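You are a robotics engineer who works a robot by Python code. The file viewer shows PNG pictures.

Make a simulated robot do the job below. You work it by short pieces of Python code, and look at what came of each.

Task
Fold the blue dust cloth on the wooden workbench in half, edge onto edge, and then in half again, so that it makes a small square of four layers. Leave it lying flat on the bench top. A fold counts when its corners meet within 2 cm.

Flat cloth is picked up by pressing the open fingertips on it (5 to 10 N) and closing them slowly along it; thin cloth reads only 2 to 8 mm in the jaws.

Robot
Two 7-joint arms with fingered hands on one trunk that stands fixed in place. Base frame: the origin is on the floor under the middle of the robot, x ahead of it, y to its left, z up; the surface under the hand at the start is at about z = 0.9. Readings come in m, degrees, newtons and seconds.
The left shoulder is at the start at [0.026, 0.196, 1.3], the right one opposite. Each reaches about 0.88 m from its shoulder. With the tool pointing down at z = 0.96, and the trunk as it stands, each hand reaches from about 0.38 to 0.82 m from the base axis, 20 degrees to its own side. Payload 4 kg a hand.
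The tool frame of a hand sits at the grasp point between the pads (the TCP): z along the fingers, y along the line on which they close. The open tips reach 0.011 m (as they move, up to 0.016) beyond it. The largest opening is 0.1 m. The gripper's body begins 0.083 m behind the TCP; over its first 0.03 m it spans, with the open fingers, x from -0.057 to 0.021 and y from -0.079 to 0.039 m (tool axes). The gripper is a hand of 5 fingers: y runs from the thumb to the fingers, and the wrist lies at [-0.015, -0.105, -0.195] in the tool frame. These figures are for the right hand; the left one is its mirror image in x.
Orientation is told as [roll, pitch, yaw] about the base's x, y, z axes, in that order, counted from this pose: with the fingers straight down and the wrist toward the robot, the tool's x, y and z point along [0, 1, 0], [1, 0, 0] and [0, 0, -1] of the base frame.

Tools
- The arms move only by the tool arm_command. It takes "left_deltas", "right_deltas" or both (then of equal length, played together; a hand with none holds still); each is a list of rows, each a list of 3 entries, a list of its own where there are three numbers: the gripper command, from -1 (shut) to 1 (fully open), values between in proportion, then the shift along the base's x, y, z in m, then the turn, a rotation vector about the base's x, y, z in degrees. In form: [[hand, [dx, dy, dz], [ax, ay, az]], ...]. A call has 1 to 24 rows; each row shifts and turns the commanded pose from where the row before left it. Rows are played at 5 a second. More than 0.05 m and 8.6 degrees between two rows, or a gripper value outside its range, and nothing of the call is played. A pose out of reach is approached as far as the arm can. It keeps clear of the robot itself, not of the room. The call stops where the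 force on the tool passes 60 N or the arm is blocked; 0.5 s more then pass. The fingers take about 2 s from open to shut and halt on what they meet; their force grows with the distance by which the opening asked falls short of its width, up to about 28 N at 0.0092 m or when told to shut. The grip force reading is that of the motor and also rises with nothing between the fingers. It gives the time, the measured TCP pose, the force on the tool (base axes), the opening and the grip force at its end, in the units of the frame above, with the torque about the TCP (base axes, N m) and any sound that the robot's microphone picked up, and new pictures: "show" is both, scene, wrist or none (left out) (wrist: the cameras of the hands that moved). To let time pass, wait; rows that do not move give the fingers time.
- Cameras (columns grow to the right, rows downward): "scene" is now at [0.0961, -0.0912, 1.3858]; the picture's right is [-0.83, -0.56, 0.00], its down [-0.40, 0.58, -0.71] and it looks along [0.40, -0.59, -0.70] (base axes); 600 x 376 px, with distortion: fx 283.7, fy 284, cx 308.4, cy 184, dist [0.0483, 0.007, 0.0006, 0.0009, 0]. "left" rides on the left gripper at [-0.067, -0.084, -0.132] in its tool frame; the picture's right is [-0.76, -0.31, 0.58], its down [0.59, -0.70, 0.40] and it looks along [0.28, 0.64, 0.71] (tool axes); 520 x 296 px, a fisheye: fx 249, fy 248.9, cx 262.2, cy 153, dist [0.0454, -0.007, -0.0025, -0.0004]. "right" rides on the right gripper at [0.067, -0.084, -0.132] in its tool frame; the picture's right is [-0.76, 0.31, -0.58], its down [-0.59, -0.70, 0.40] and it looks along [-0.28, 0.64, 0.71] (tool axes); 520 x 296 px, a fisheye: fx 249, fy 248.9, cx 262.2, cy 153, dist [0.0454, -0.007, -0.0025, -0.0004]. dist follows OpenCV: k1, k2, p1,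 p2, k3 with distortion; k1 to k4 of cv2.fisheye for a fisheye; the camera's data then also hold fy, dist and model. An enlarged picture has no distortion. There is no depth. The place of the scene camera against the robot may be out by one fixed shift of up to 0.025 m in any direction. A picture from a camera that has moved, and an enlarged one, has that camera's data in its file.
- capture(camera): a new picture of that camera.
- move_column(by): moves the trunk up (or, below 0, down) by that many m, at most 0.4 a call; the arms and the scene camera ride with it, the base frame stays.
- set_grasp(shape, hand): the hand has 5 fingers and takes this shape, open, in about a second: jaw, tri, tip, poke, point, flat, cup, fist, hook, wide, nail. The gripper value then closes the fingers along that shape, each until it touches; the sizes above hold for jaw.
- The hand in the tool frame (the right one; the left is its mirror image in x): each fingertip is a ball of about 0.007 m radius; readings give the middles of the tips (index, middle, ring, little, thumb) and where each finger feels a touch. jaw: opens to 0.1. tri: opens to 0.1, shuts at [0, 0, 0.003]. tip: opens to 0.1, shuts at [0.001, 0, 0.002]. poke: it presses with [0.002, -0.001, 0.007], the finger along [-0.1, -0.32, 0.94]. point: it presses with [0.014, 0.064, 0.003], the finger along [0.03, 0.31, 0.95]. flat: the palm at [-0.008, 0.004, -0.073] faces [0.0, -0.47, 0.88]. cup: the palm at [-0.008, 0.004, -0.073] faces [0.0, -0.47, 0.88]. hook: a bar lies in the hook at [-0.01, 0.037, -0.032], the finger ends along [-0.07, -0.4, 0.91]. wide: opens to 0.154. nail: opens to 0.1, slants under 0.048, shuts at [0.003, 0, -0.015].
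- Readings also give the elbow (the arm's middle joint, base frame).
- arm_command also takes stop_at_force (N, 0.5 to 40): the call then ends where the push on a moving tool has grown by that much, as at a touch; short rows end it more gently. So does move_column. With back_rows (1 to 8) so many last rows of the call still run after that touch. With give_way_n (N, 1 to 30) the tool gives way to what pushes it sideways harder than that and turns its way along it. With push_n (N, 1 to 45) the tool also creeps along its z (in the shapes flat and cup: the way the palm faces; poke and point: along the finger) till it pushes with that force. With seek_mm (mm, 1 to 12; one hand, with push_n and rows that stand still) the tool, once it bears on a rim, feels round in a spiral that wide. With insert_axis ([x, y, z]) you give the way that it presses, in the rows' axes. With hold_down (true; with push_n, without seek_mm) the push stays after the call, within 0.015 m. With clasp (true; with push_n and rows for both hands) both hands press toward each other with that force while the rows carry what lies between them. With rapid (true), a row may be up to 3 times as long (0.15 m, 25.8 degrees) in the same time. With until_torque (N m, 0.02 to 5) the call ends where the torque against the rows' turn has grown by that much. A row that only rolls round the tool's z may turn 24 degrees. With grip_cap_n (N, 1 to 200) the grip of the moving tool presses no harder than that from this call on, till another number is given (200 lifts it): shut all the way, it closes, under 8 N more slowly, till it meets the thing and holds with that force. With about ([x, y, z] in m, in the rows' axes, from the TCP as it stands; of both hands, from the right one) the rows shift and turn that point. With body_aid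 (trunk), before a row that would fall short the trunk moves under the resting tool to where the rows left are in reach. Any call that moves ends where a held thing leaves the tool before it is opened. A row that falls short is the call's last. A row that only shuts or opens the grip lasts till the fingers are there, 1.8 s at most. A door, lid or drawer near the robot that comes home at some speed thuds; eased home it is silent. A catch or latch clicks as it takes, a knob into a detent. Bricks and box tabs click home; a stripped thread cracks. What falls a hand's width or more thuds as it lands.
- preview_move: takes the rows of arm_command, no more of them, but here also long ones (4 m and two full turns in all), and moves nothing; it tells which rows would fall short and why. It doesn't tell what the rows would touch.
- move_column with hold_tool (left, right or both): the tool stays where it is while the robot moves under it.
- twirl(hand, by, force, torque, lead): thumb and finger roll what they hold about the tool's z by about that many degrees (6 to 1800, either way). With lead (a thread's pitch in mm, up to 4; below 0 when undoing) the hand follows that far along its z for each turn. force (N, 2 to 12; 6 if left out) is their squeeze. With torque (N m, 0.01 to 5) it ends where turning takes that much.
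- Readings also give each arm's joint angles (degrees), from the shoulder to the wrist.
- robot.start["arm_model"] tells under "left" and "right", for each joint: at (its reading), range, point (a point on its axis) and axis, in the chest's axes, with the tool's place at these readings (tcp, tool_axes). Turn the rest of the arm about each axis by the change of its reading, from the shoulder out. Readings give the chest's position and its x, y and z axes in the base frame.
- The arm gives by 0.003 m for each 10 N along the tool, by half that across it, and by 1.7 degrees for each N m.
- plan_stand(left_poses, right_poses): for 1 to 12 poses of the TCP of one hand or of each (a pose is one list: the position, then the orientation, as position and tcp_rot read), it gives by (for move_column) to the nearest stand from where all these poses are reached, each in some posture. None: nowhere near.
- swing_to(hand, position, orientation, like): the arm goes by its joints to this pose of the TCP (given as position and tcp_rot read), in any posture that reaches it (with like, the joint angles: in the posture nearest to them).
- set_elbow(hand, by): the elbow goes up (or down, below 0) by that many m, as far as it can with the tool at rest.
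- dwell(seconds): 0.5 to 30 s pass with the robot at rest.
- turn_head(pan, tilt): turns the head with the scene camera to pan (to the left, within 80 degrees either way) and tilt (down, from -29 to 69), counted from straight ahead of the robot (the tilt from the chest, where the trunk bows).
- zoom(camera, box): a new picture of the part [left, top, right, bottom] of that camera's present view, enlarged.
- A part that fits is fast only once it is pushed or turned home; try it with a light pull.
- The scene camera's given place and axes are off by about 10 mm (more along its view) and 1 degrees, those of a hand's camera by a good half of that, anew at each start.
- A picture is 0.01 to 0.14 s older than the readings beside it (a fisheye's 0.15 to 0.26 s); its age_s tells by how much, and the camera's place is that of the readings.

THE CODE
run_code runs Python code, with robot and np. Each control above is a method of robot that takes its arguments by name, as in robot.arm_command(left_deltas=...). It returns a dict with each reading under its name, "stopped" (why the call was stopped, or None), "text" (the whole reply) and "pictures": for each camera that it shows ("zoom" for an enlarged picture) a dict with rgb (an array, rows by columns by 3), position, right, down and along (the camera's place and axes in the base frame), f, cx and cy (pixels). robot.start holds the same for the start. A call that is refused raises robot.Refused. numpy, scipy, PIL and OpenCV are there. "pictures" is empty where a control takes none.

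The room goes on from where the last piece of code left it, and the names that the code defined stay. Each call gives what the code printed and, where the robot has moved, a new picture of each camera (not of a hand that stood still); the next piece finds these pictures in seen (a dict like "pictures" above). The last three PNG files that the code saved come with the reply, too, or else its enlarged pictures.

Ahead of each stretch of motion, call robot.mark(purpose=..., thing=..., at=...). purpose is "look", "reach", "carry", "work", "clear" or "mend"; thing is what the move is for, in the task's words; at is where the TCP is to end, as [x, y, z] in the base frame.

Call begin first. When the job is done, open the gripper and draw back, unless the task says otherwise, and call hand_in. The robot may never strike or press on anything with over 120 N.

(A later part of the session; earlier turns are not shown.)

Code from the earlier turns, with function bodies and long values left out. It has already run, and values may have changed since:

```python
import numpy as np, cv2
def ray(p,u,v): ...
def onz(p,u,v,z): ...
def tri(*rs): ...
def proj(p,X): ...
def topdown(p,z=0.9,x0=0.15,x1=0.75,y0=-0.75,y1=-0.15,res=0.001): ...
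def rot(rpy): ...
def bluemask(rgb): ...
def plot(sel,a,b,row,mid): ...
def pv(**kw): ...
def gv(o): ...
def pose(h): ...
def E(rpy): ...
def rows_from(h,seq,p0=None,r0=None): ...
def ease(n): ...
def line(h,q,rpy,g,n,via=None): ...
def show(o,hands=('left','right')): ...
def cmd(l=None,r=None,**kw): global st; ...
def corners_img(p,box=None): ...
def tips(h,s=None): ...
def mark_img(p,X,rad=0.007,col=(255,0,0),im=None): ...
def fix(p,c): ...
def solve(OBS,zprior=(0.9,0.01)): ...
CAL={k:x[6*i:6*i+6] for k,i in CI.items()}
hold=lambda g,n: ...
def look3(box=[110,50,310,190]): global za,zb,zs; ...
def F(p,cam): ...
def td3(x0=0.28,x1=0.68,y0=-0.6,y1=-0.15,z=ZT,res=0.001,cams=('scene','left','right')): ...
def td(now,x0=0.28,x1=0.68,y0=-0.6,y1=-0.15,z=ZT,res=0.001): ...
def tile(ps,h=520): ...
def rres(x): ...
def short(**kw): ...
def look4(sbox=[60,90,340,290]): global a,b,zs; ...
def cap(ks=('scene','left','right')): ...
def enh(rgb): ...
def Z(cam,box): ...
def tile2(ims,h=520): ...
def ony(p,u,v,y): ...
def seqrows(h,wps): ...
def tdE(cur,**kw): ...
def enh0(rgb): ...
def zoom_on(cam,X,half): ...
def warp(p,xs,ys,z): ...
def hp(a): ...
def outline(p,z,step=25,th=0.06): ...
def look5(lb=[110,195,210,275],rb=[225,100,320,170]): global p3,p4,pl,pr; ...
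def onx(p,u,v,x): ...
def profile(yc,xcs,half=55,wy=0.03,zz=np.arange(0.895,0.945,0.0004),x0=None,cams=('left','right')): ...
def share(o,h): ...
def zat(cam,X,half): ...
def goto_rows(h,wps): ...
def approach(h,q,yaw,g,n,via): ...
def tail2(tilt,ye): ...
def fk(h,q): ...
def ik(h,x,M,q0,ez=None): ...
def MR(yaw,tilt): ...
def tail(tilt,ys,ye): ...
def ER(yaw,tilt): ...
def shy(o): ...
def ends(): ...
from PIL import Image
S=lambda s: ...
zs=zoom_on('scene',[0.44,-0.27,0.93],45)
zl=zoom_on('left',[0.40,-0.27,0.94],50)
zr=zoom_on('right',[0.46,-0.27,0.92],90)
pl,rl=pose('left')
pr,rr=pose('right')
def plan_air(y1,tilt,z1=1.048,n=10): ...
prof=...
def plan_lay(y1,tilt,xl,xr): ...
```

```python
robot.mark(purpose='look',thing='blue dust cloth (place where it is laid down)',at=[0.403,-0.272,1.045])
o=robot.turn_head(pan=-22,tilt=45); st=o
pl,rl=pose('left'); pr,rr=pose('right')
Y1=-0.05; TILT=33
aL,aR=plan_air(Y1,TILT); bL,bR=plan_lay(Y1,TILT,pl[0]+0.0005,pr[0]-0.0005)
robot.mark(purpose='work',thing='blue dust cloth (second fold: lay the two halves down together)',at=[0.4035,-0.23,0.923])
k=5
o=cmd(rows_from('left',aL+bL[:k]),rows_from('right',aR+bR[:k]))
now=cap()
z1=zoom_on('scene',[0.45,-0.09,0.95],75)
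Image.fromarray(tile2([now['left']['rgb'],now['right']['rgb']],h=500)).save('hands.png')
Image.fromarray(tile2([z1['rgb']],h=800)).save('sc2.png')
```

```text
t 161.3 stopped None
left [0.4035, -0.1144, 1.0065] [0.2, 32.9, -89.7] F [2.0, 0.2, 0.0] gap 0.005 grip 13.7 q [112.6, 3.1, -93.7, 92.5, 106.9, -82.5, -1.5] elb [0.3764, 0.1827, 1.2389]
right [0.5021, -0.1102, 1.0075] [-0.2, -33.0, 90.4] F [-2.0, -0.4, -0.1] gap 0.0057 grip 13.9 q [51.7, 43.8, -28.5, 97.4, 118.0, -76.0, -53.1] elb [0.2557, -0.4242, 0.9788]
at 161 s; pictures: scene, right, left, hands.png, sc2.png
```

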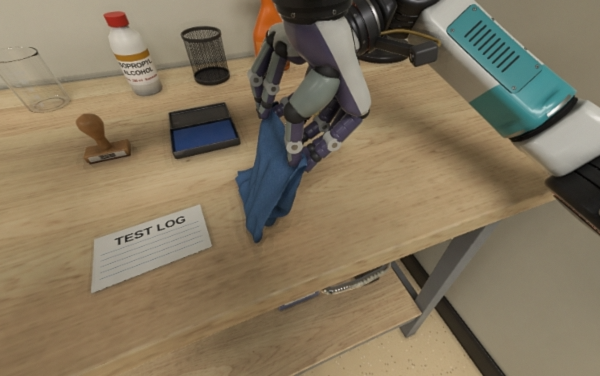

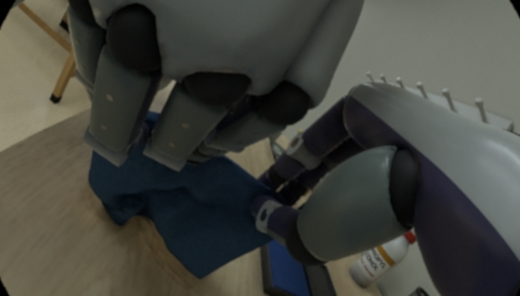

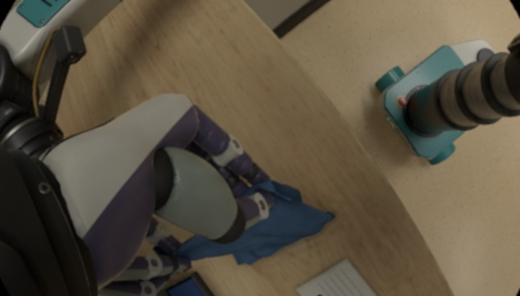

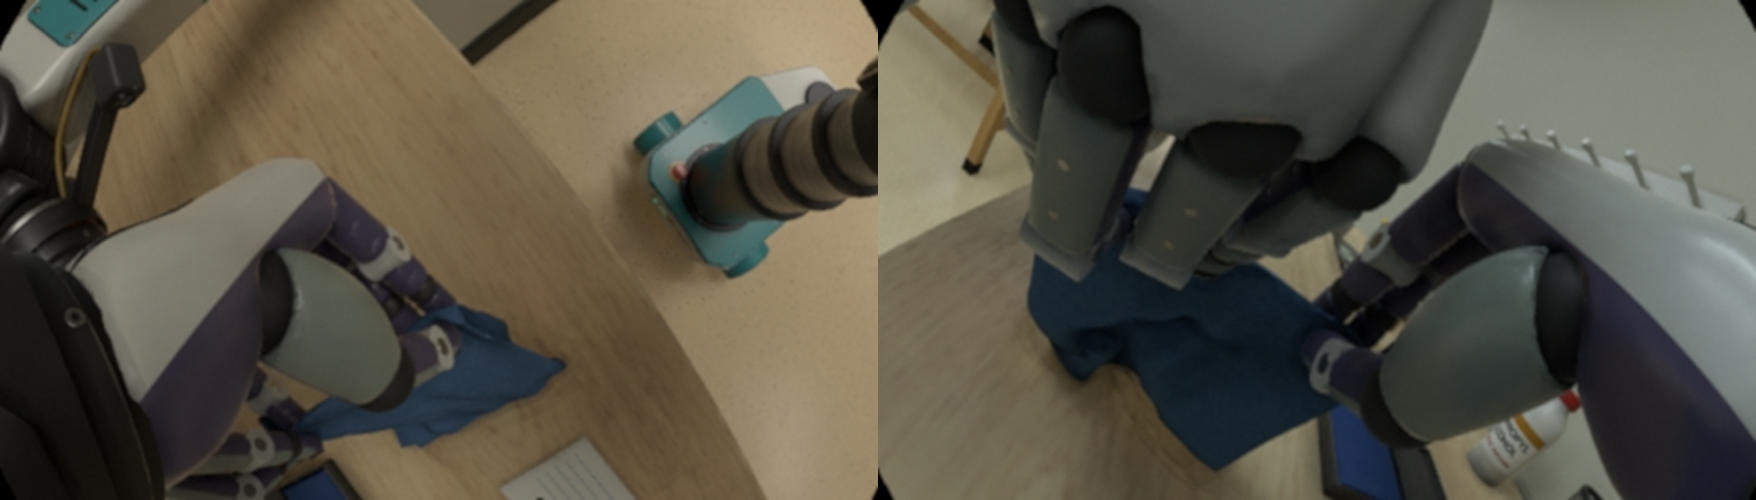

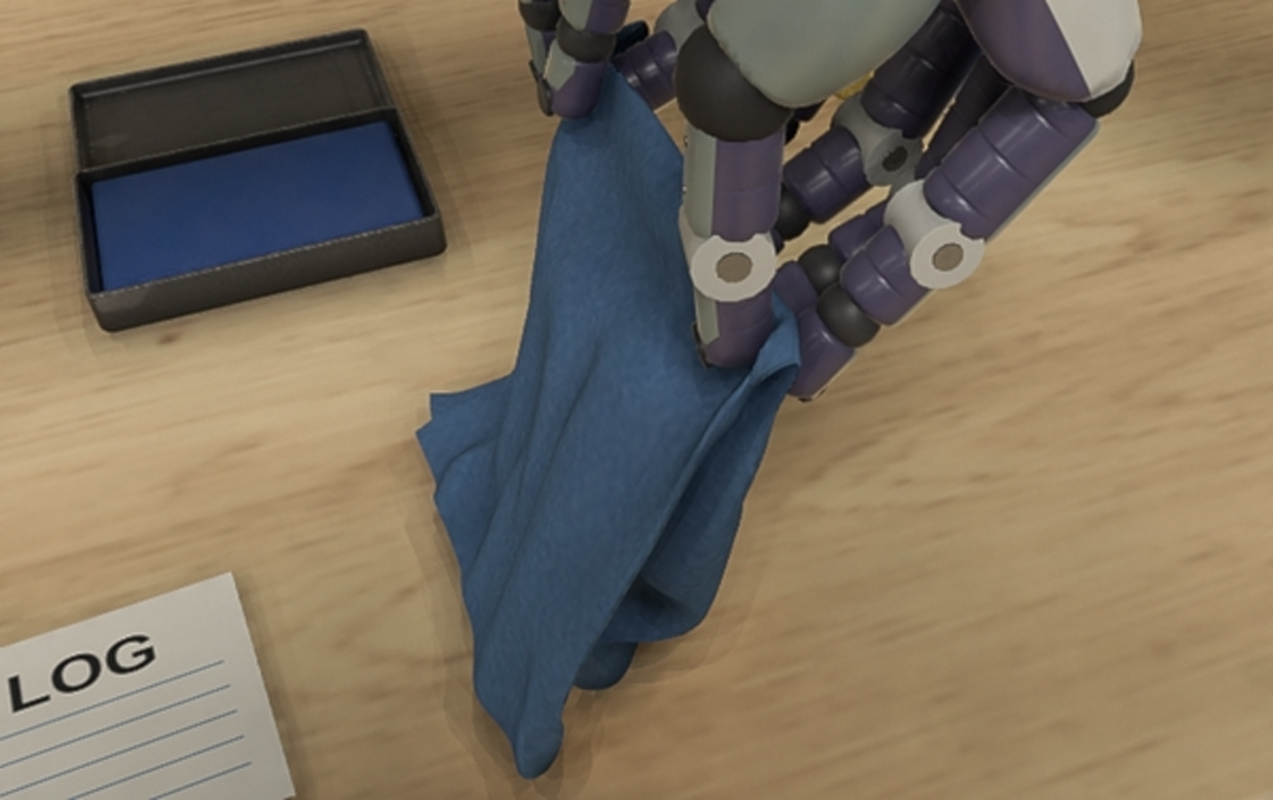

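```python
zs=zoom_on('scene',[0.43,-0.06,0.92],50)
zr=zoom_on('right',[0.45,-0.07,0.91],90)
zl=zoom_on('left',[0.44,-0.05,0.92],70)
Image.fromarray(tile2([zs['rgb']],h=700)).save('a.png')
Image.fromarray(tile2([enh(zr['rgb']),enh(zl['rgb'])],h=800)).save('b.png')
```

```text
at 161 s; pictures: a.png, b.png
```

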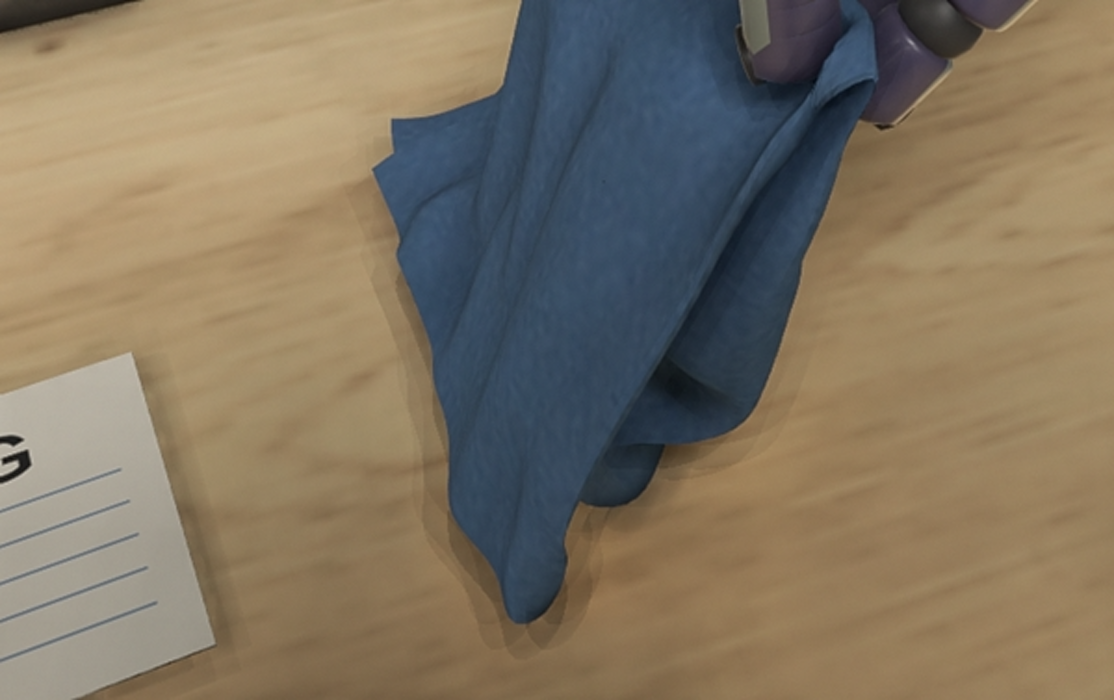

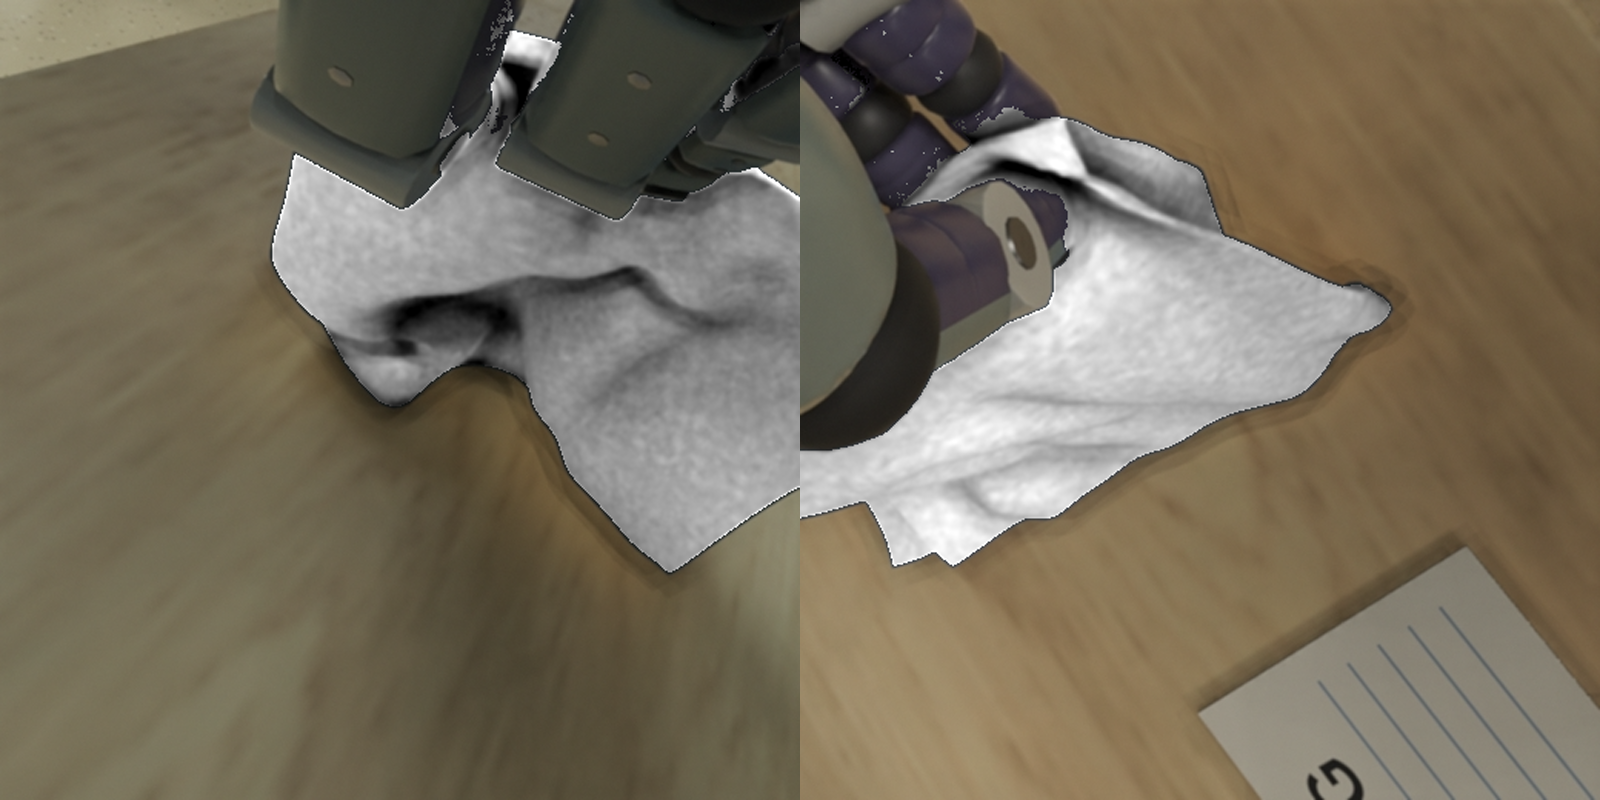

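```python
ks=zs['rgb'].shape[0]/700; kh=520/800
rs=lambda u,v:ray(zs,u*ks,v*ks); rr_=lambda u,v:ray(zr,u*kh,v*kh); rl_=lambda u,v:ray(zl,(u-800)*kh,v*kh)
np.set_printoptions(precision=4,suppress=True)
print('knee',tri(rs(752,418),rr_(272,260)),tri(rs(752,418),rl_(1200,168)))
print('knee2',tri(rs(640,445),rr_(330,335)))
print('tip low',tri(rs(612,503),rr_(392,403)))
print('tip up',tri(rs(524,620),rl_(1390,310)))
print('A?',tri(rs(373,169),rl_(953,566)))
print('D?',tri(rs(392,119),rl_(894,566)))
print('far corner from right',[onz(zr,670*kh,572*kh,z) for z in (0.902,0.907,0.912)])
print(tri(rs(392,119),rr_(670,572)))
```

```text
knee (array([ 0.3965, -0.0896,  0.9226]), [0.0033170795535293345, 0.003317079553529397]) (array([ 0.4023, -0.0938,  0.9154]), [0.005147667300660847, 0.0051476673006608815])
knee2 (array([ 0.4148, -0.0736,  0.8982]), [0.005893683595329726, 0.005893683595329746])
tip low (array([ 0.4319, -0.0641,  0.8701]), [0.00125630507614745, 0.0012563050761473793])
tip up (array([ 0.3913, -0.0432,  0.8924]), [0.004681209465174053, 0.004681209465174073])
A? (array([ 0.5279, -0.0428,  0.885 ]), [0.00530801861018871, 0.005308018610188723])
D? (array([ 0.5433, -0.0506,  0.8848]), [0.0053509076667223945, 0.005350907666722429])
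far corner from right [array([ 0.5167, -0.0989,  0.902 ]), array([ 0.5143, -0.1033,  0.907 ]), array([ 0.5118, -0.1078,  0.912 ])]
(array([ 0.5476, -0.0534,  0.8679]), [0.014907883787218431, 0.014907883787218449])
at 161 s; pictures: none, as the robot has not moved
```

```python
p0s=robot.start['pictures']['scene']
Mold=np.stack([p0s['right'],p0s['down'],p0s['along']],1)
wsh=Mold@CAL['scene'][:3]; print('world shift',wsh)
CAL_OLD=dict(CAL)
pn=now['scene']; Mn=np.stack([pn['right'],pn['down'],pn['along']],1)
CAL['scene']=np.r_[Mn.T@wsh,CAL_OLD['scene'][3:]]
zs=zoom_on('scene',[0.43,-0.06,0.92],50)
Image.fromarray(tile2([zs['rgb']],h=700)).save('a.png')
zc=zoom_on('scene',[0.44,0.05,0.90],70); zlc=zoom_on('left',[0.44,0.03,0.90],60)
Image.fromarray(tile2([zc['rgb'],zlc['rgb']],h=700)).save('b.png')
```

```text
world shift [ 0.0207  0.0036 -0.0145]
at 161 s; pictures: a.png, b.png
```

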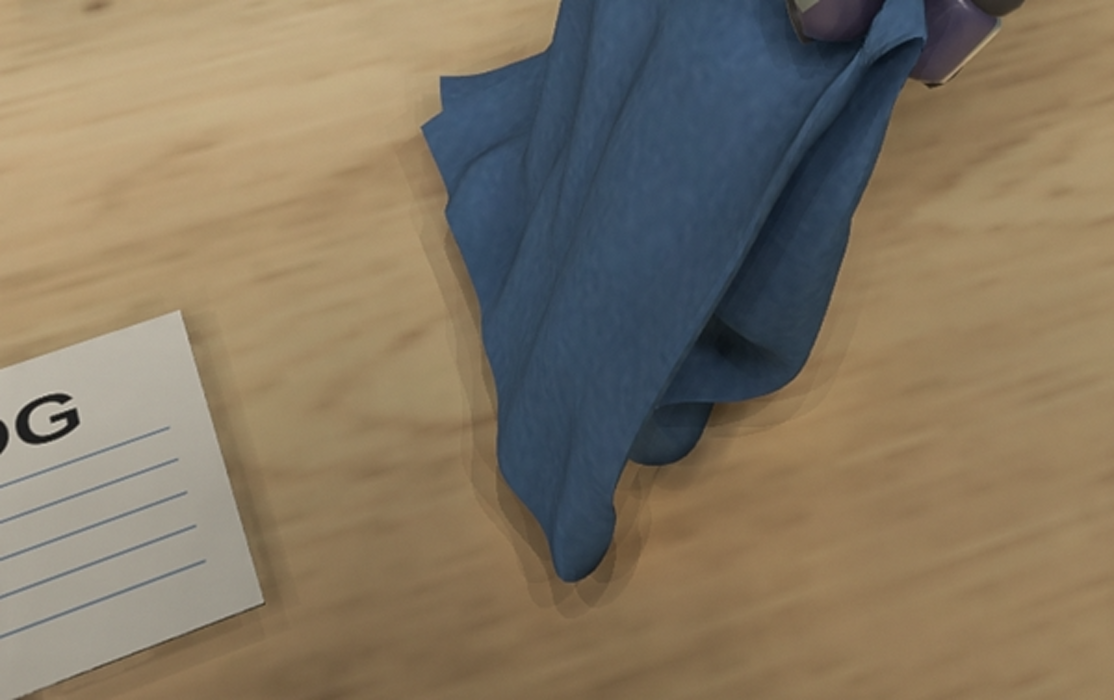

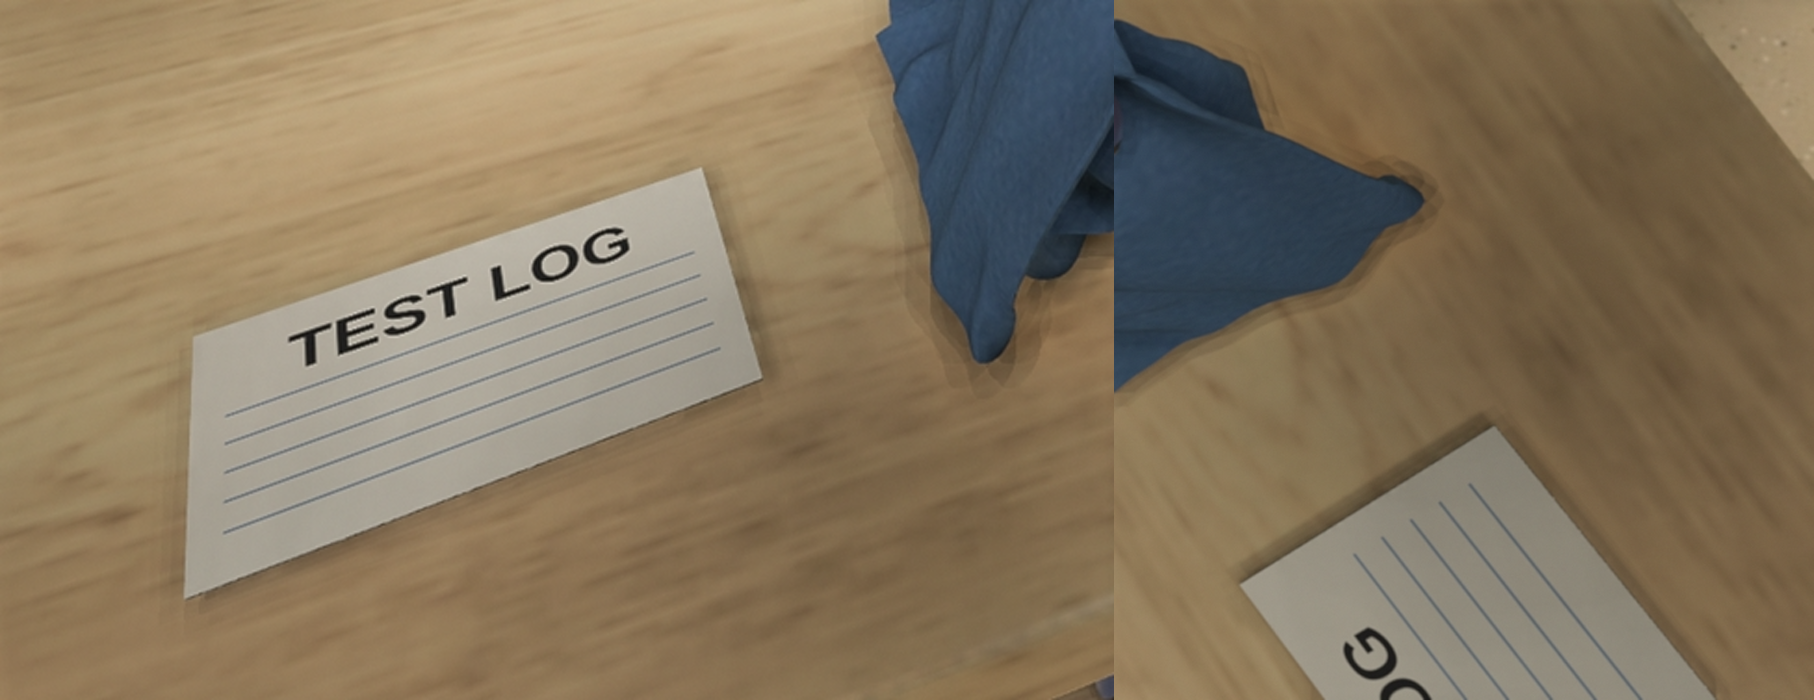

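```python
kc=zc['rgb'].shape[0]/700; klc=520/700
for a,b in [((702,168),(1493,426)),((762,378),(1493,426)),((702,168),(1240,583)),((694,252),(1354,553)),((720,348),(1469,483))]:
    print(tri(ray(zc,a[0]*kc,a[1]*kc),ray(zlc,(b[0]-1114)*klc,b[1]*klc)), onz(zc,a[0]*kc,a[1]*kc,0.901),onz(zlc,(b[0]-1114)*klc,b[1]*klc,0.901))
rs=lambda u,v:ray(zs,(u+48)*ks,(v-42)*ks)
print('knee',tri(rs(752,418),rr_(272,260)),tri(rs(752,418),rl_(1200,168)))
print('knee2',tri(rs(640,445),rr_(330,335)))
print('tip low',tri(rs(612,503),rr_(392,403)))
print('tip up',tri(rs(524,620),rl_(1390,310)))
print('A?',tri(rs(373,169),rl_(953,566)))
print('D?',tri(rs(392,119),rl_(894,566)))
```

```text
(array([ 0.389 , -0.0201,  0.9876]), [0.016272079600258796, 0.016272079600258716]) [0.4869 0.0074 0.901 ] [0.4042 0.0002 0.901 ]
(array([ 0.4039, -0.0003,  0.9076]), [0.002376893859737714, 0.002376893859737734]) [0.4107 0.0025 0.901 ] [0.4042 0.0002 0.901 ]
(array([0.4776, 0.0043, 0.9078]), [0.002610448841820502, 0.002610448841820539]) [0.4869 0.0074 0.901 ] [0.4793 0.0049 0.901 ]
(array([0.4487, 0.01  , 0.908 ]), [0.002600818508846567, 0.0026008185088464684]) [0.4574 0.0132 0.901 ] [0.4499 0.0107 0.901 ]
(array([0.416 , 0.0078, 0.9081]), [0.0024871407998775697, 0.002487140799877464]) [0.4237 0.0109 0.901 ] [0.4167 0.0086 0.901 ]
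knee (array([ 0.3979, -0.0983,  0.9297]), [0.0021611014652700954, 0.0021611014652698594]) (array([ 0.396 , -0.0979,  0.9335]), [0.001804963976087378, 0.0018049639760874384])
knee2 (array([ 0.4153, -0.0827,  0.9063]), [0.00479627781155626, 0.004796277811556239])
tip low (array([ 0.4316, -0.0735,  0.8794]), [0.0020253319296892197, 0.0020253319296892787])
tip up (array([ 0.3859, -0.0508,  0.9118]), [0.0015713139750038125, 0.0015713139750038433])
A? (array([ 0.5101, -0.0507,  0.9088]), [0.0026208629945411476, 0.002620862994541182])
D? (array([ 0.5238, -0.0579,  0.9092]), [0.002672146017555331, 0.002672146017555459])
at 161 s; pictures: none, as the robot has not moved
```

```python
zs2=zoom_on('scene',[0.405,-0.08,0.915],26)
zr2=zoom_on('right',[0.415,-0.09,0.912],40)
def gam(im,g=0.5):
    x=im.astype(float)/255; return (255*x**g).clip(0,255).astype(np.uint8)
acc=np.mean([zoom_on('right',[0.415,-0.09,0.912],40)['rgb'].astype(float) for _ in range(6)],0)
b=acc[...,2]+acc[...,1]
lo,hi=np.percentile(b,1),np.percentile(b,60)
b=((b-lo)/(hi-lo)).clip(0,1)
Image.fromarray(tile2([gam(zs2['rgb'],0.7)],h=800)).save('a.png')
Image.fromarray(tile2([np.dstack([(b*255).astype(np.uint8)]*3),gam(acc.astype(np.uint8),0.55)],h=800)).save('b.png')
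print(onz(zr,392*kh,403*kh,0.903), onz(zs,(612+48)*ks,(503-42)*ks,0.905))
```

```text
[ 0.4334 -0.0934  0.903 ] [ 0.4103 -0.0716  0.905 ]
at 161 s; pictures: a.png, b.png
```

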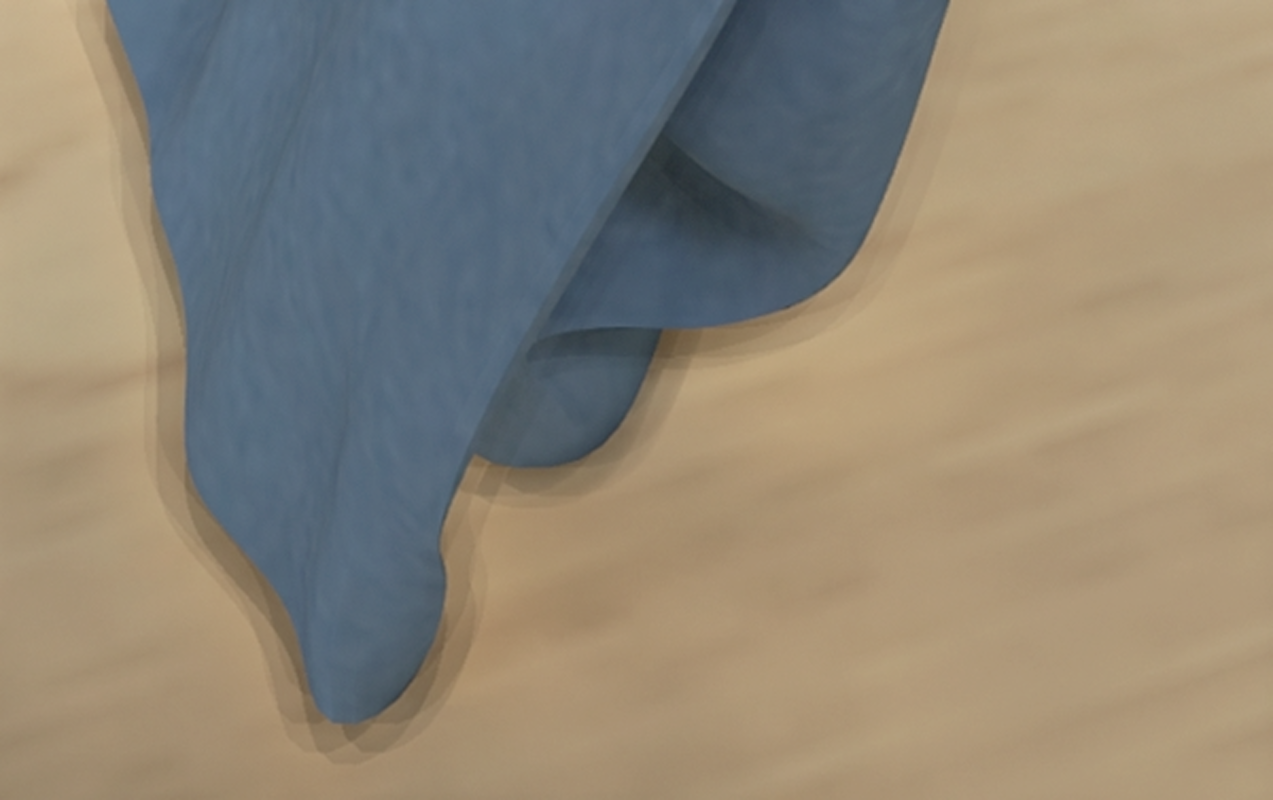

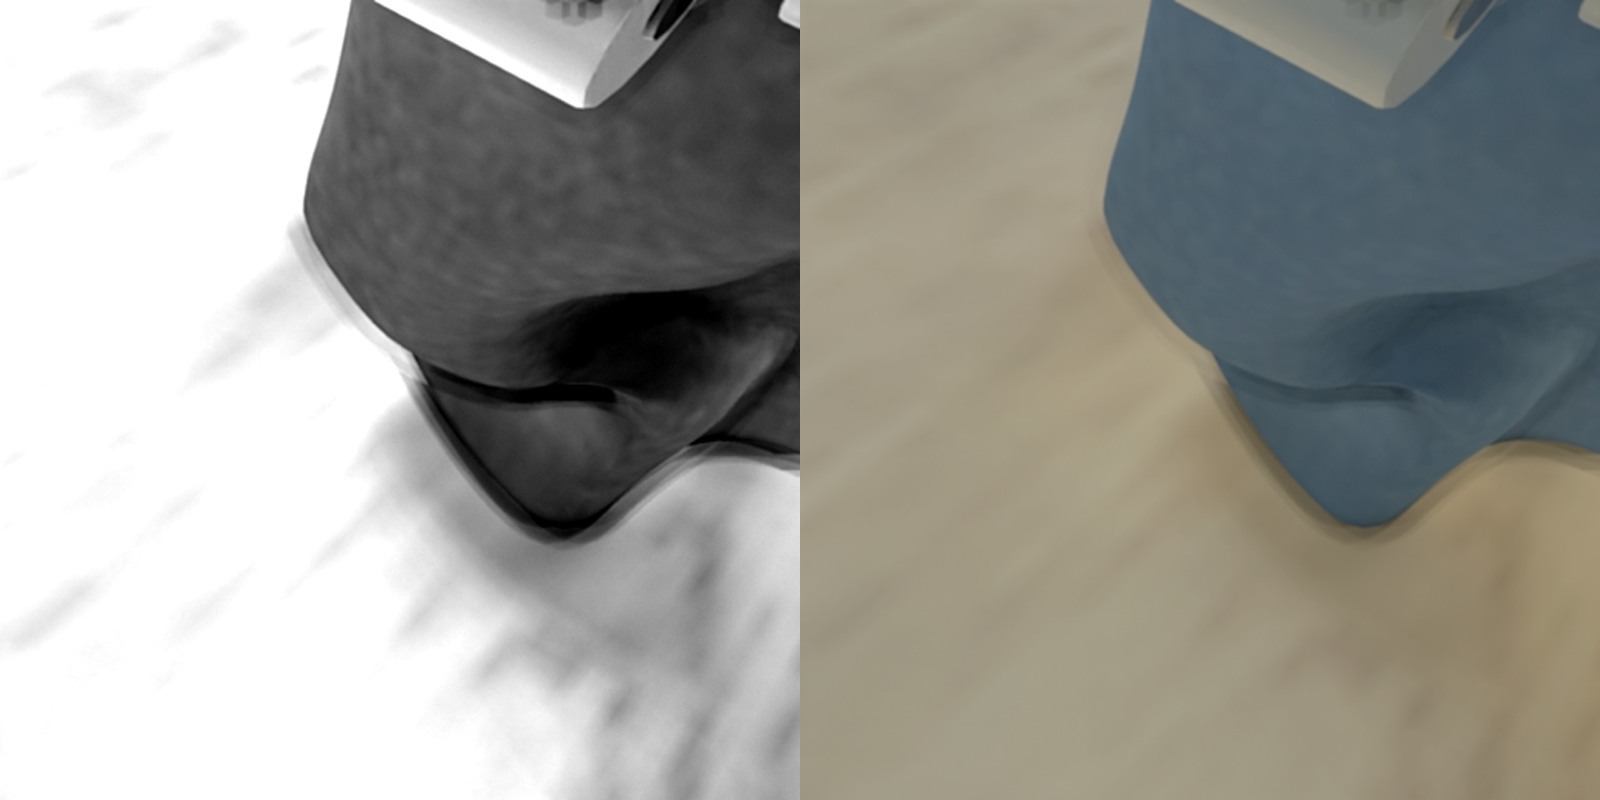

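```python
def hand_traj(p0,rows,tau,T,dt):
    # rows: (dy,dz) per 0.2 s; critically damped filter
    n=int(T/dt); t=np.arange(n)*dt
    kn=np.vstack([[0,0],np.cumsum(rows,0)]); tk=np.arange(len(kn))*0.2
    a=np.stack([np.interp(t,tk,kn[:,0]),np.interp(t,tk,kn[:,1])],1)
    from scipy.signal import lfilter
    al=dt/tau
    for _ in range(2): a=lfilter([al],[1,al-1],a,axis=0)
    return a+np.array(p0)
def chain_sim(trajs,tilt,kb,phy,damp,curl,dt=2e-4,N=7,l=0.0187,mu=0.3,pre=0.8,rec=50):
    # trajs (B,n,2); params arrays (B,)
    B,n,_=trajs.shape; g=9.81
    d0=np.stack([np.sin(np.radians(tilt)),-np.cos(np.radians(tilt))],1)
    x=np.zeros((B,N+2,2)); x[:,1]=trajs[:,0]; x[:,0]=x[:,1]-d0*l
    php=np.zeros((B,N)); php[:,-1]=-np.radians(curl); php[:,-2]=-np.radians(curl)*0.7; php[:,-3]=-np.radians(curl)*0.3
    php[:,0]=-np.radians(tilt)*0.5
    for i in range(N): x[:,i+2]=x[:,i+1]+np.array([0,-l])
    v=np.zeros_like(x); m=np.ones(N+2); m[-1]=0.5
    K=(kb*g*l)[:,None]; ks_=3e6*0.5; out=[]; phprev=None
    npre=int(pre/dt)
    for s in range(-npre,n):
        h=trajs[:,max(s,0)]; hv=(trajs[:,min(max(s,0)+1,n-1)]-h)/dt if s>=0 else 0*h
        x[:,1]=h; x[:,0]=h-d0*l; v[:,0]=hv; v[:,1]=hv
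        e=x[:,1:]-x[:,:-1]; Ln=np.linalg.norm(e,axis=2); u=e/Ln[...,None]
        dv=((v[:,1:]-v[:,:-1])*u).sum(2)
        fs=(ks_*(Ln-l)+300*dv)[...,None]*u
        f=np.zeros_like(x); f[:,:-1]+=fs; f[:,1:]-=fs
        ph=np.arctan2(u[:,:-1,0]*u[:,1:,1]-u[:,:-1,1]*u[:,1:,0],(u[:,:-1]*u[:,1:]).sum(2))
        if phprev is None: phprev=ph
        lim=np.radians(phy)[:,None]
        if s>=0: php=np.clip(php,ph-lim,ph+lim)
        M=K*(0.25*ph+(ph-php))+K*0.004*(ph-phprev)/dt; phprev=ph
        nn=np.stack([-u[...,1],u[...,0]],2)/l
        fa=-M[...,None]*nn[:,1:]; fb=-M[...,None]*nn[:,:-1]
        f[:,2:]+=fa; f[:,1:-1]-=fa; f[:,:-2]+=fb; f[:,1:-1]-=fb
        a=f/m[None,:,None]; a[...,1]-=g
        a-=v*(damp[:,None,None] if s>=0 else 15)
        v+=a*dt
        pen=(x[...,1]+v[...,1]*dt<0.9025)
        dvn=np.where(pen,np.maximum((0.9025-x[...,1])/dt*0.2-v[...,1],0),0)
        v[...,1]+=dvn; v[...,0]-=np.clip(v[...,0],-mu*dvn,mu*dvn)
        x+=v*dt
        if s>=0 and s%rec==0: out.append(x[:,1:].copy())
    return np.array(out)
import itertools,time as _t
PAR=list(itertools.product([0.4,1.2,3.0],[12,25],[1.0,4.0],[10,20,30],[0.06,0.11]))
def test(cands,T=1.8):
    tr=[];P=[]
    for p0,rows,tilt in cands:
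        c={tau:hand_traj(p0,rows,tau,T,2e-4) for tau in (0.06,0.11)}
        for kb,phy,damp,curl,tau in PAR: tr.append(c[tau]); P.append((tilt,kb,phy,damp,curl))
    P=np.array(P,float)
    out=chain_sim(np.array(tr),*P.T)
    fin=out[-1]; reach=(fin[:,-1,0]-fin[:,0,0]).reshape(len(cands),-1); tipdir=(fin[:,-1,0]-fin[:,-2,0]).reshape(len(cands),-1)
    return out,reach,tipdir
slow=np.diff(np.array([(0,1.048)]+[(-s,z) for s,z in prof]),axis=0)
t0=_t.time()
out,reach,tipdir=test([((-0.05,1.048),slow,33)],T=3.2)
print(_t.time()-t0)
ok=(tipdir>0.01)
print('slow ok',ok.mean()); 
for j,nm in enumerate(['kb','phy','damp','curl','tau']):
    vals=sorted(set(p[j] for p in PAR)); print(nm,[(v_,round(ok[0][[p[j]==v_ for p in PAR]].mean(),2)) for v_ in vals])
```

```text
8.636548280715942
slow ok 0.75
kb [(0.4, np.float64(0.88)), (1.2, np.float64(0.62)), (3.0, np.float64(0.75))]
phy [(12, np.float64(0.75)), (25, np.float64(0.75))]
damp [(1.0, np.float64(0.69)), (4.0, np.float64(0.81))]
curl [(10, np.float64(1.0)), (20, np.float64(0.96)), (30, np.float64(0.29))]
tau [(0.06, np.float64(0.78)), (0.11, np.float64(0.72))]
at 161 s; pictures: none, as the robot has not moved
```

```python
PAR=list(itertools.product([0.4,1.2,3.0],[15,30],[1.0,4.0],[25,35,45],[0.06,0.11]))
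C={
 'norm_noswing':((-0.04,1.045),[(-0.047,-0.015),(-0.043,-0.025),(-0.04,-0.03),(-0.035,-0.025),(-0.02,-0.015)],30),
 'norm_pump':((-0.13,1.05),[(0.045,0),(0.05,0),(-0.046,-0.018),(-0.043,-0.025),(-0.04,-0.03),(-0.035,-0.025),(-0.025,-0.015)],30),
 'rapid_noswing':((-0.03,1.045),[(-0.10,-0.03),(-0.07,-0.05),(-0.03,-0.025)],30),
 'rapid_noswing2':((-0.03,1.045),[(-0.12,-0.05),(-0.06,-0.045),(-0.02,-0.012)],30),
 'rapid_pump1':((-0.12,1.05),[(0.09,0),(-0.08,-0.03),(-0.07,-0.045),(-0.04,-0.03)],30),
 'rapid_pump2':((-0.15,1.05),[(0.04,0),(0.08,0),(-0.08,-0.03),(-0.07,-0.045),(-0.04,-0.03)],30),
 'rapid_pump3':((-0.15,1.05),[(0.04,0),(0.08,-0.005),(-0.08,-0.045),(-0.07,-0.04),(-0.04,-0.02)],30),
 'rapid_pump0':((-0.13,1.05),[(0.10,0),(0,-0.01),(-0.08,-0.035),(-0.07,-0.04),(-0.04,-0.025)],30),
 'rapid_pump4':((-0.11,1.05),[(0.08,0),(-0.06,-0.035),(-0.07,-0.04),(-0.05,-0.025),(-0.02,-0.012)],30),
}
def report(C,T=1.7):
    out,reach,tipdir=test(list(C.values()),T=T)
    for i,nm in enumerate(C):
        ok=(tipdir[i]>0.01)&(reach[i]>0.09)
        print(nm,round(ok.mean(),2),{n_:[round(float(ok[[p[j]==v_ for p in PAR]].mean()),2) for v_ in sorted(set(p[j] for p in PAR))] for j,n_ in enumerate(['kb','phy','damp','curl','tau'])})
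    return out
t0=_t.time(); out=report(C); print(_t.time()-t0)
```

```text
norm_noswing 0.78 {'kb': [1.0, 0.88, 0.46], 'phy': [0.81, 0.75], 'damp': [0.72, 0.83], 'curl': [1.0, 0.79, 0.54], 'tau': [0.81, 0.75]}
norm_pump 0.78 {'kb': [1.0, 0.83, 0.5], 'phy': [0.83, 0.72], 'damp': [0.69, 0.86], 'curl': [1.0, 0.79, 0.54], 'tau': [0.81, 0.75]}
rapid_noswing 0.99 {'kb': [1.0, 1.0, 0.96], 'phy': [1.0, 0.97], 'damp': [0.97, 1.0], 'curl': [1.0, 1.0, 0.96], 'tau': [1.0, 0.97]}
rapid_noswing2 1.0 {'kb': [1.0, 1.0, 1.0], 'phy': [1.0, 1.0], 'damp': [1.0, 1.0], 'curl': [1.0, 1.0, 1.0], 'tau': [1.0, 1.0]}
rapid_pump1 0.78 {'kb': [0.58, 0.75, 1.0], 'phy': [0.75, 0.81], 'damp': [0.56, 1.0], 'curl': [0.75, 0.79, 0.79], 'tau': [0.67, 0.89]}
rapid_pump2 0.79 {'kb': [0.62, 0.75, 1.0], 'phy': [0.75, 0.83], 'damp': [0.58, 1.0], 'curl': [0.79, 0.79, 0.79], 'tau': [0.67, 0.92]}
rapid_pump3 1.0 {'kb': [1.0, 1.0, 1.0], 'phy': [1.0, 1.0], 'damp': [1.0, 1.0], 'curl': [1.0, 1.0, 1.0], 'tau': [1.0, 1.0]}
rapid_pump0 0.92 {'kb': [0.75, 1.0, 1.0], 'phy': [0.92, 0.92], 'damp': [0.83, 1.0], 'curl': [0.92, 0.92, 0.92], 'tau': [0.83, 1.0]}
rapid_pump4 1.0 {'kb': [1.0, 1.0, 1.0], 'phy': [1.0, 1.0], 'damp': [1.0, 1.0], 'curl': [1.0, 1.0, 1.0], 'tau': [1.0, 1.0]}
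25.288899898529053
at 161 s; pictures: none, as the robot has not moved
```

```python
PAR=list(itertools.product([0.4,1.2,3.0,6.0],[15,30],[0.7,4.0],[30,45,60],[0.05,0.10,0.15]))
def test(cands,T=1.8):
    tr=[];P=[]
    for p0,rows,tilt in cands:
        c={tau:hand_traj(p0,rows,tau,T,2e-4) for tau in set(p[4] for p in PAR)}
        for kb,phy,damp,curl,tau in PAR: tr.append(c[tau]); P.append((tilt,kb,phy,damp,curl))
    P=np.array(P,float)
    out=chain_sim(np.array(tr),*P.T)
    fin=out[-1]; reach=(fin[:,-1,0]-fin[:,0,0]).reshape(len(cands),-1); tipdir=(fin[:,-1,0]-fin[:,-2,0]).reshape(len(cands),-1)
    return out,reach,tipdir
C={
 'ns2':((-0.03,1.045),[(-0.12,-0.05),(-0.06,-0.045),(-0.02,-0.012)],30),
 'ns2_low':((-0.03,1.036),[(-0.12,-0.04),(-0.06,-0.045),(-0.02,-0.012)],30),
 'ns3':((-0.03,1.04),[(-0.10,-0.045),(-0.08,-0.045),(-0.02,-0.012)],30),
 'ns4':((-0.03,1.04),[(-0.135,-0.055),(-0.05,-0.04),(-0.015,-0.008)],30),
 'p3':((-0.15,1.05),[(0.04,0),(0.08,-0.005),(-0.08,-0.045),(-0.07,-0.04),(-0.04,-0.02)],30),
 'p4':((-0.11,1.05),[(0.08,0),(-0.06,-0.035),(-0.07,-0.04),(-0.05,-0.025),(-0.02,-0.012)],30),
 'p5':((-0.11,1.05),[(0.08,0),(-0.09,-0.05),(-0.07,-0.04),(-0.04,-0.02)],30),
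 'p6':((-0.09,1.045),[(0.06,0),(-0.10,-0.05),(-0.07,-0.04),(-0.03,-0.017)],30),
 'p7':((-0.13,1.045),[(0.05,0),(0.05,0),(-0.10,-0.05),(-0.07,-0.04),(-0.03,-0.017)],30),
}
t0=_t.time(); out=report(C,T=1.8); print(_t.time()-t0)
fin=out[-1]; print((fin[:,-1,0]-fin[:,0,0]).reshape(len(C),-1).mean(1), np.isnan(fin).any())
```

```text
ns2 0.91 {'kb': [0.83, 0.94, 0.89, 0.97], 'phy': [0.94, 0.88], 'damp': [0.86, 0.96], 'curl': [0.96, 0.96, 0.81], 'tau': [0.88, 0.96, 0.9]}
ns2_low 0.9 {'kb': [0.83, 0.86, 0.92, 1.0], 'phy': [0.92, 0.89], 'damp': [0.83, 0.97], 'curl': [0.94, 0.94, 0.83], 'tau': [0.81, 0.98, 0.92]}
ns3 0.95 {'kb': [1.0, 0.92, 0.89, 1.0], 'phy': [1.0, 0.9], 'damp': [0.94, 0.96], 'curl': [1.0, 1.0, 0.85], 'tau': [1.0, 0.94, 0.92]}
ns4 0.9 {'kb': [0.83, 0.83, 0.94, 1.0], 'phy': [0.92, 0.89], 'damp': [0.82, 0.99], 'curl': [0.92, 0.92, 0.88], 'tau': [0.77, 1.0, 0.94]}
p3 0.96 {'kb': [0.97, 0.97, 0.92, 0.97], 'phy': [0.99, 0.93], 'damp': [0.96, 0.96], 'curl': [1.0, 1.0, 0.88], 'tau': [1.0, 0.98, 0.9]}
p4 0.94 {'kb': [1.0, 0.94, 0.89, 0.94], 'phy': [0.99, 0.9], 'damp': [0.93, 0.96], 'curl': [1.0, 1.0, 0.83], 'tau': [1.0, 0.96, 0.88]}
p5 0.98 {'kb': [1.0, 0.97, 0.94, 1.0], 'phy': [1.0, 0.96], 'damp': [0.99, 0.97], 'curl': [1.0, 1.0, 0.94], 'tau': [1.0, 1.0, 0.94]}
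p6 0.97 {'kb': [0.94, 0.97, 0.94, 1.0], 'phy': [1.0, 0.93], 'damp': [0.99, 0.94], 'curl': [1.0, 0.98, 0.92], 'tau': [1.0, 1.0, 0.9]}
p7 0.96 {'kb': [0.94, 1.0, 0.92, 0.97], 'phy': [0.96, 0.96], 'damp': [0.93, 0.99], 'curl': [0.98, 0.98, 0.92], 'tau': [0.96, 0.98, 0.94]}
48.06599688529968
[0.1115 0.1104 0.1125 0.1105 0.1118 0.1121 0.1122 0.1133 0.1128] False
at 161 s; pictures: none, as the robot has not moved
```

```python
robot.mark(purpose='mend',thing='blue dust cloth (lower half tucked under: lift it clear)',at=[0.4035,-0.11,1.05])
pl,rl=pose('left'); pr,rr=pose('right')
n=4
Lr=rows_from('left',[(-1,pl+np.array([0,0.004,1.05-1.007])*S((i+1)/n),ER(-90,33)) for i in range(n)])
Rr=rows_from('right',[(-1,pr+np.array([0,0.003,1.05-1.007])*S((i+1)/n),ER(90,33)) for i in range(n)])
o=cmd(Lr,Rr)
now=cap()
zs=zoom_on('scene',[0.43,-0.10,0.97],75)
zr=zoom_on('right',[0.45,-0.10,0.93],90)
zl=zoom_on('left',[0.44,-0.09,0.94],70)
Image.fromarray(tile2([zs['rgb']],h=800)).save('a.png')
Image.fromarray(tile2([enh(zr['rgb']),enh(zl['rgb'])],h=800)).save('b.png')
```

```text
t 163.3 stopped None
left [0.4053, -0.108, 1.05] [-0.2, 33.0, -90.3] F [1.3, 0.0, -0.1] gap 0.0051 grip 13.7 q [115.6, 3.8, -90.8, 90.3, 110.6, -86.5, -3.7] elb [0.3747, 0.1882, 1.262]
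right [0.502, -0.1084, 1.0522] [-0.3, -33.2, 90.1] F [-1.1, -0.6, -0.2] gap 0.0057 grip 14.0 q [56.9, 43.2, -28.2, 97.8, 118.3, -77.0, -47.5] elb [0.2691, -0.4223, 0.9978]
at 164 s; pictures: scene, right, left, a.png, b.png
```

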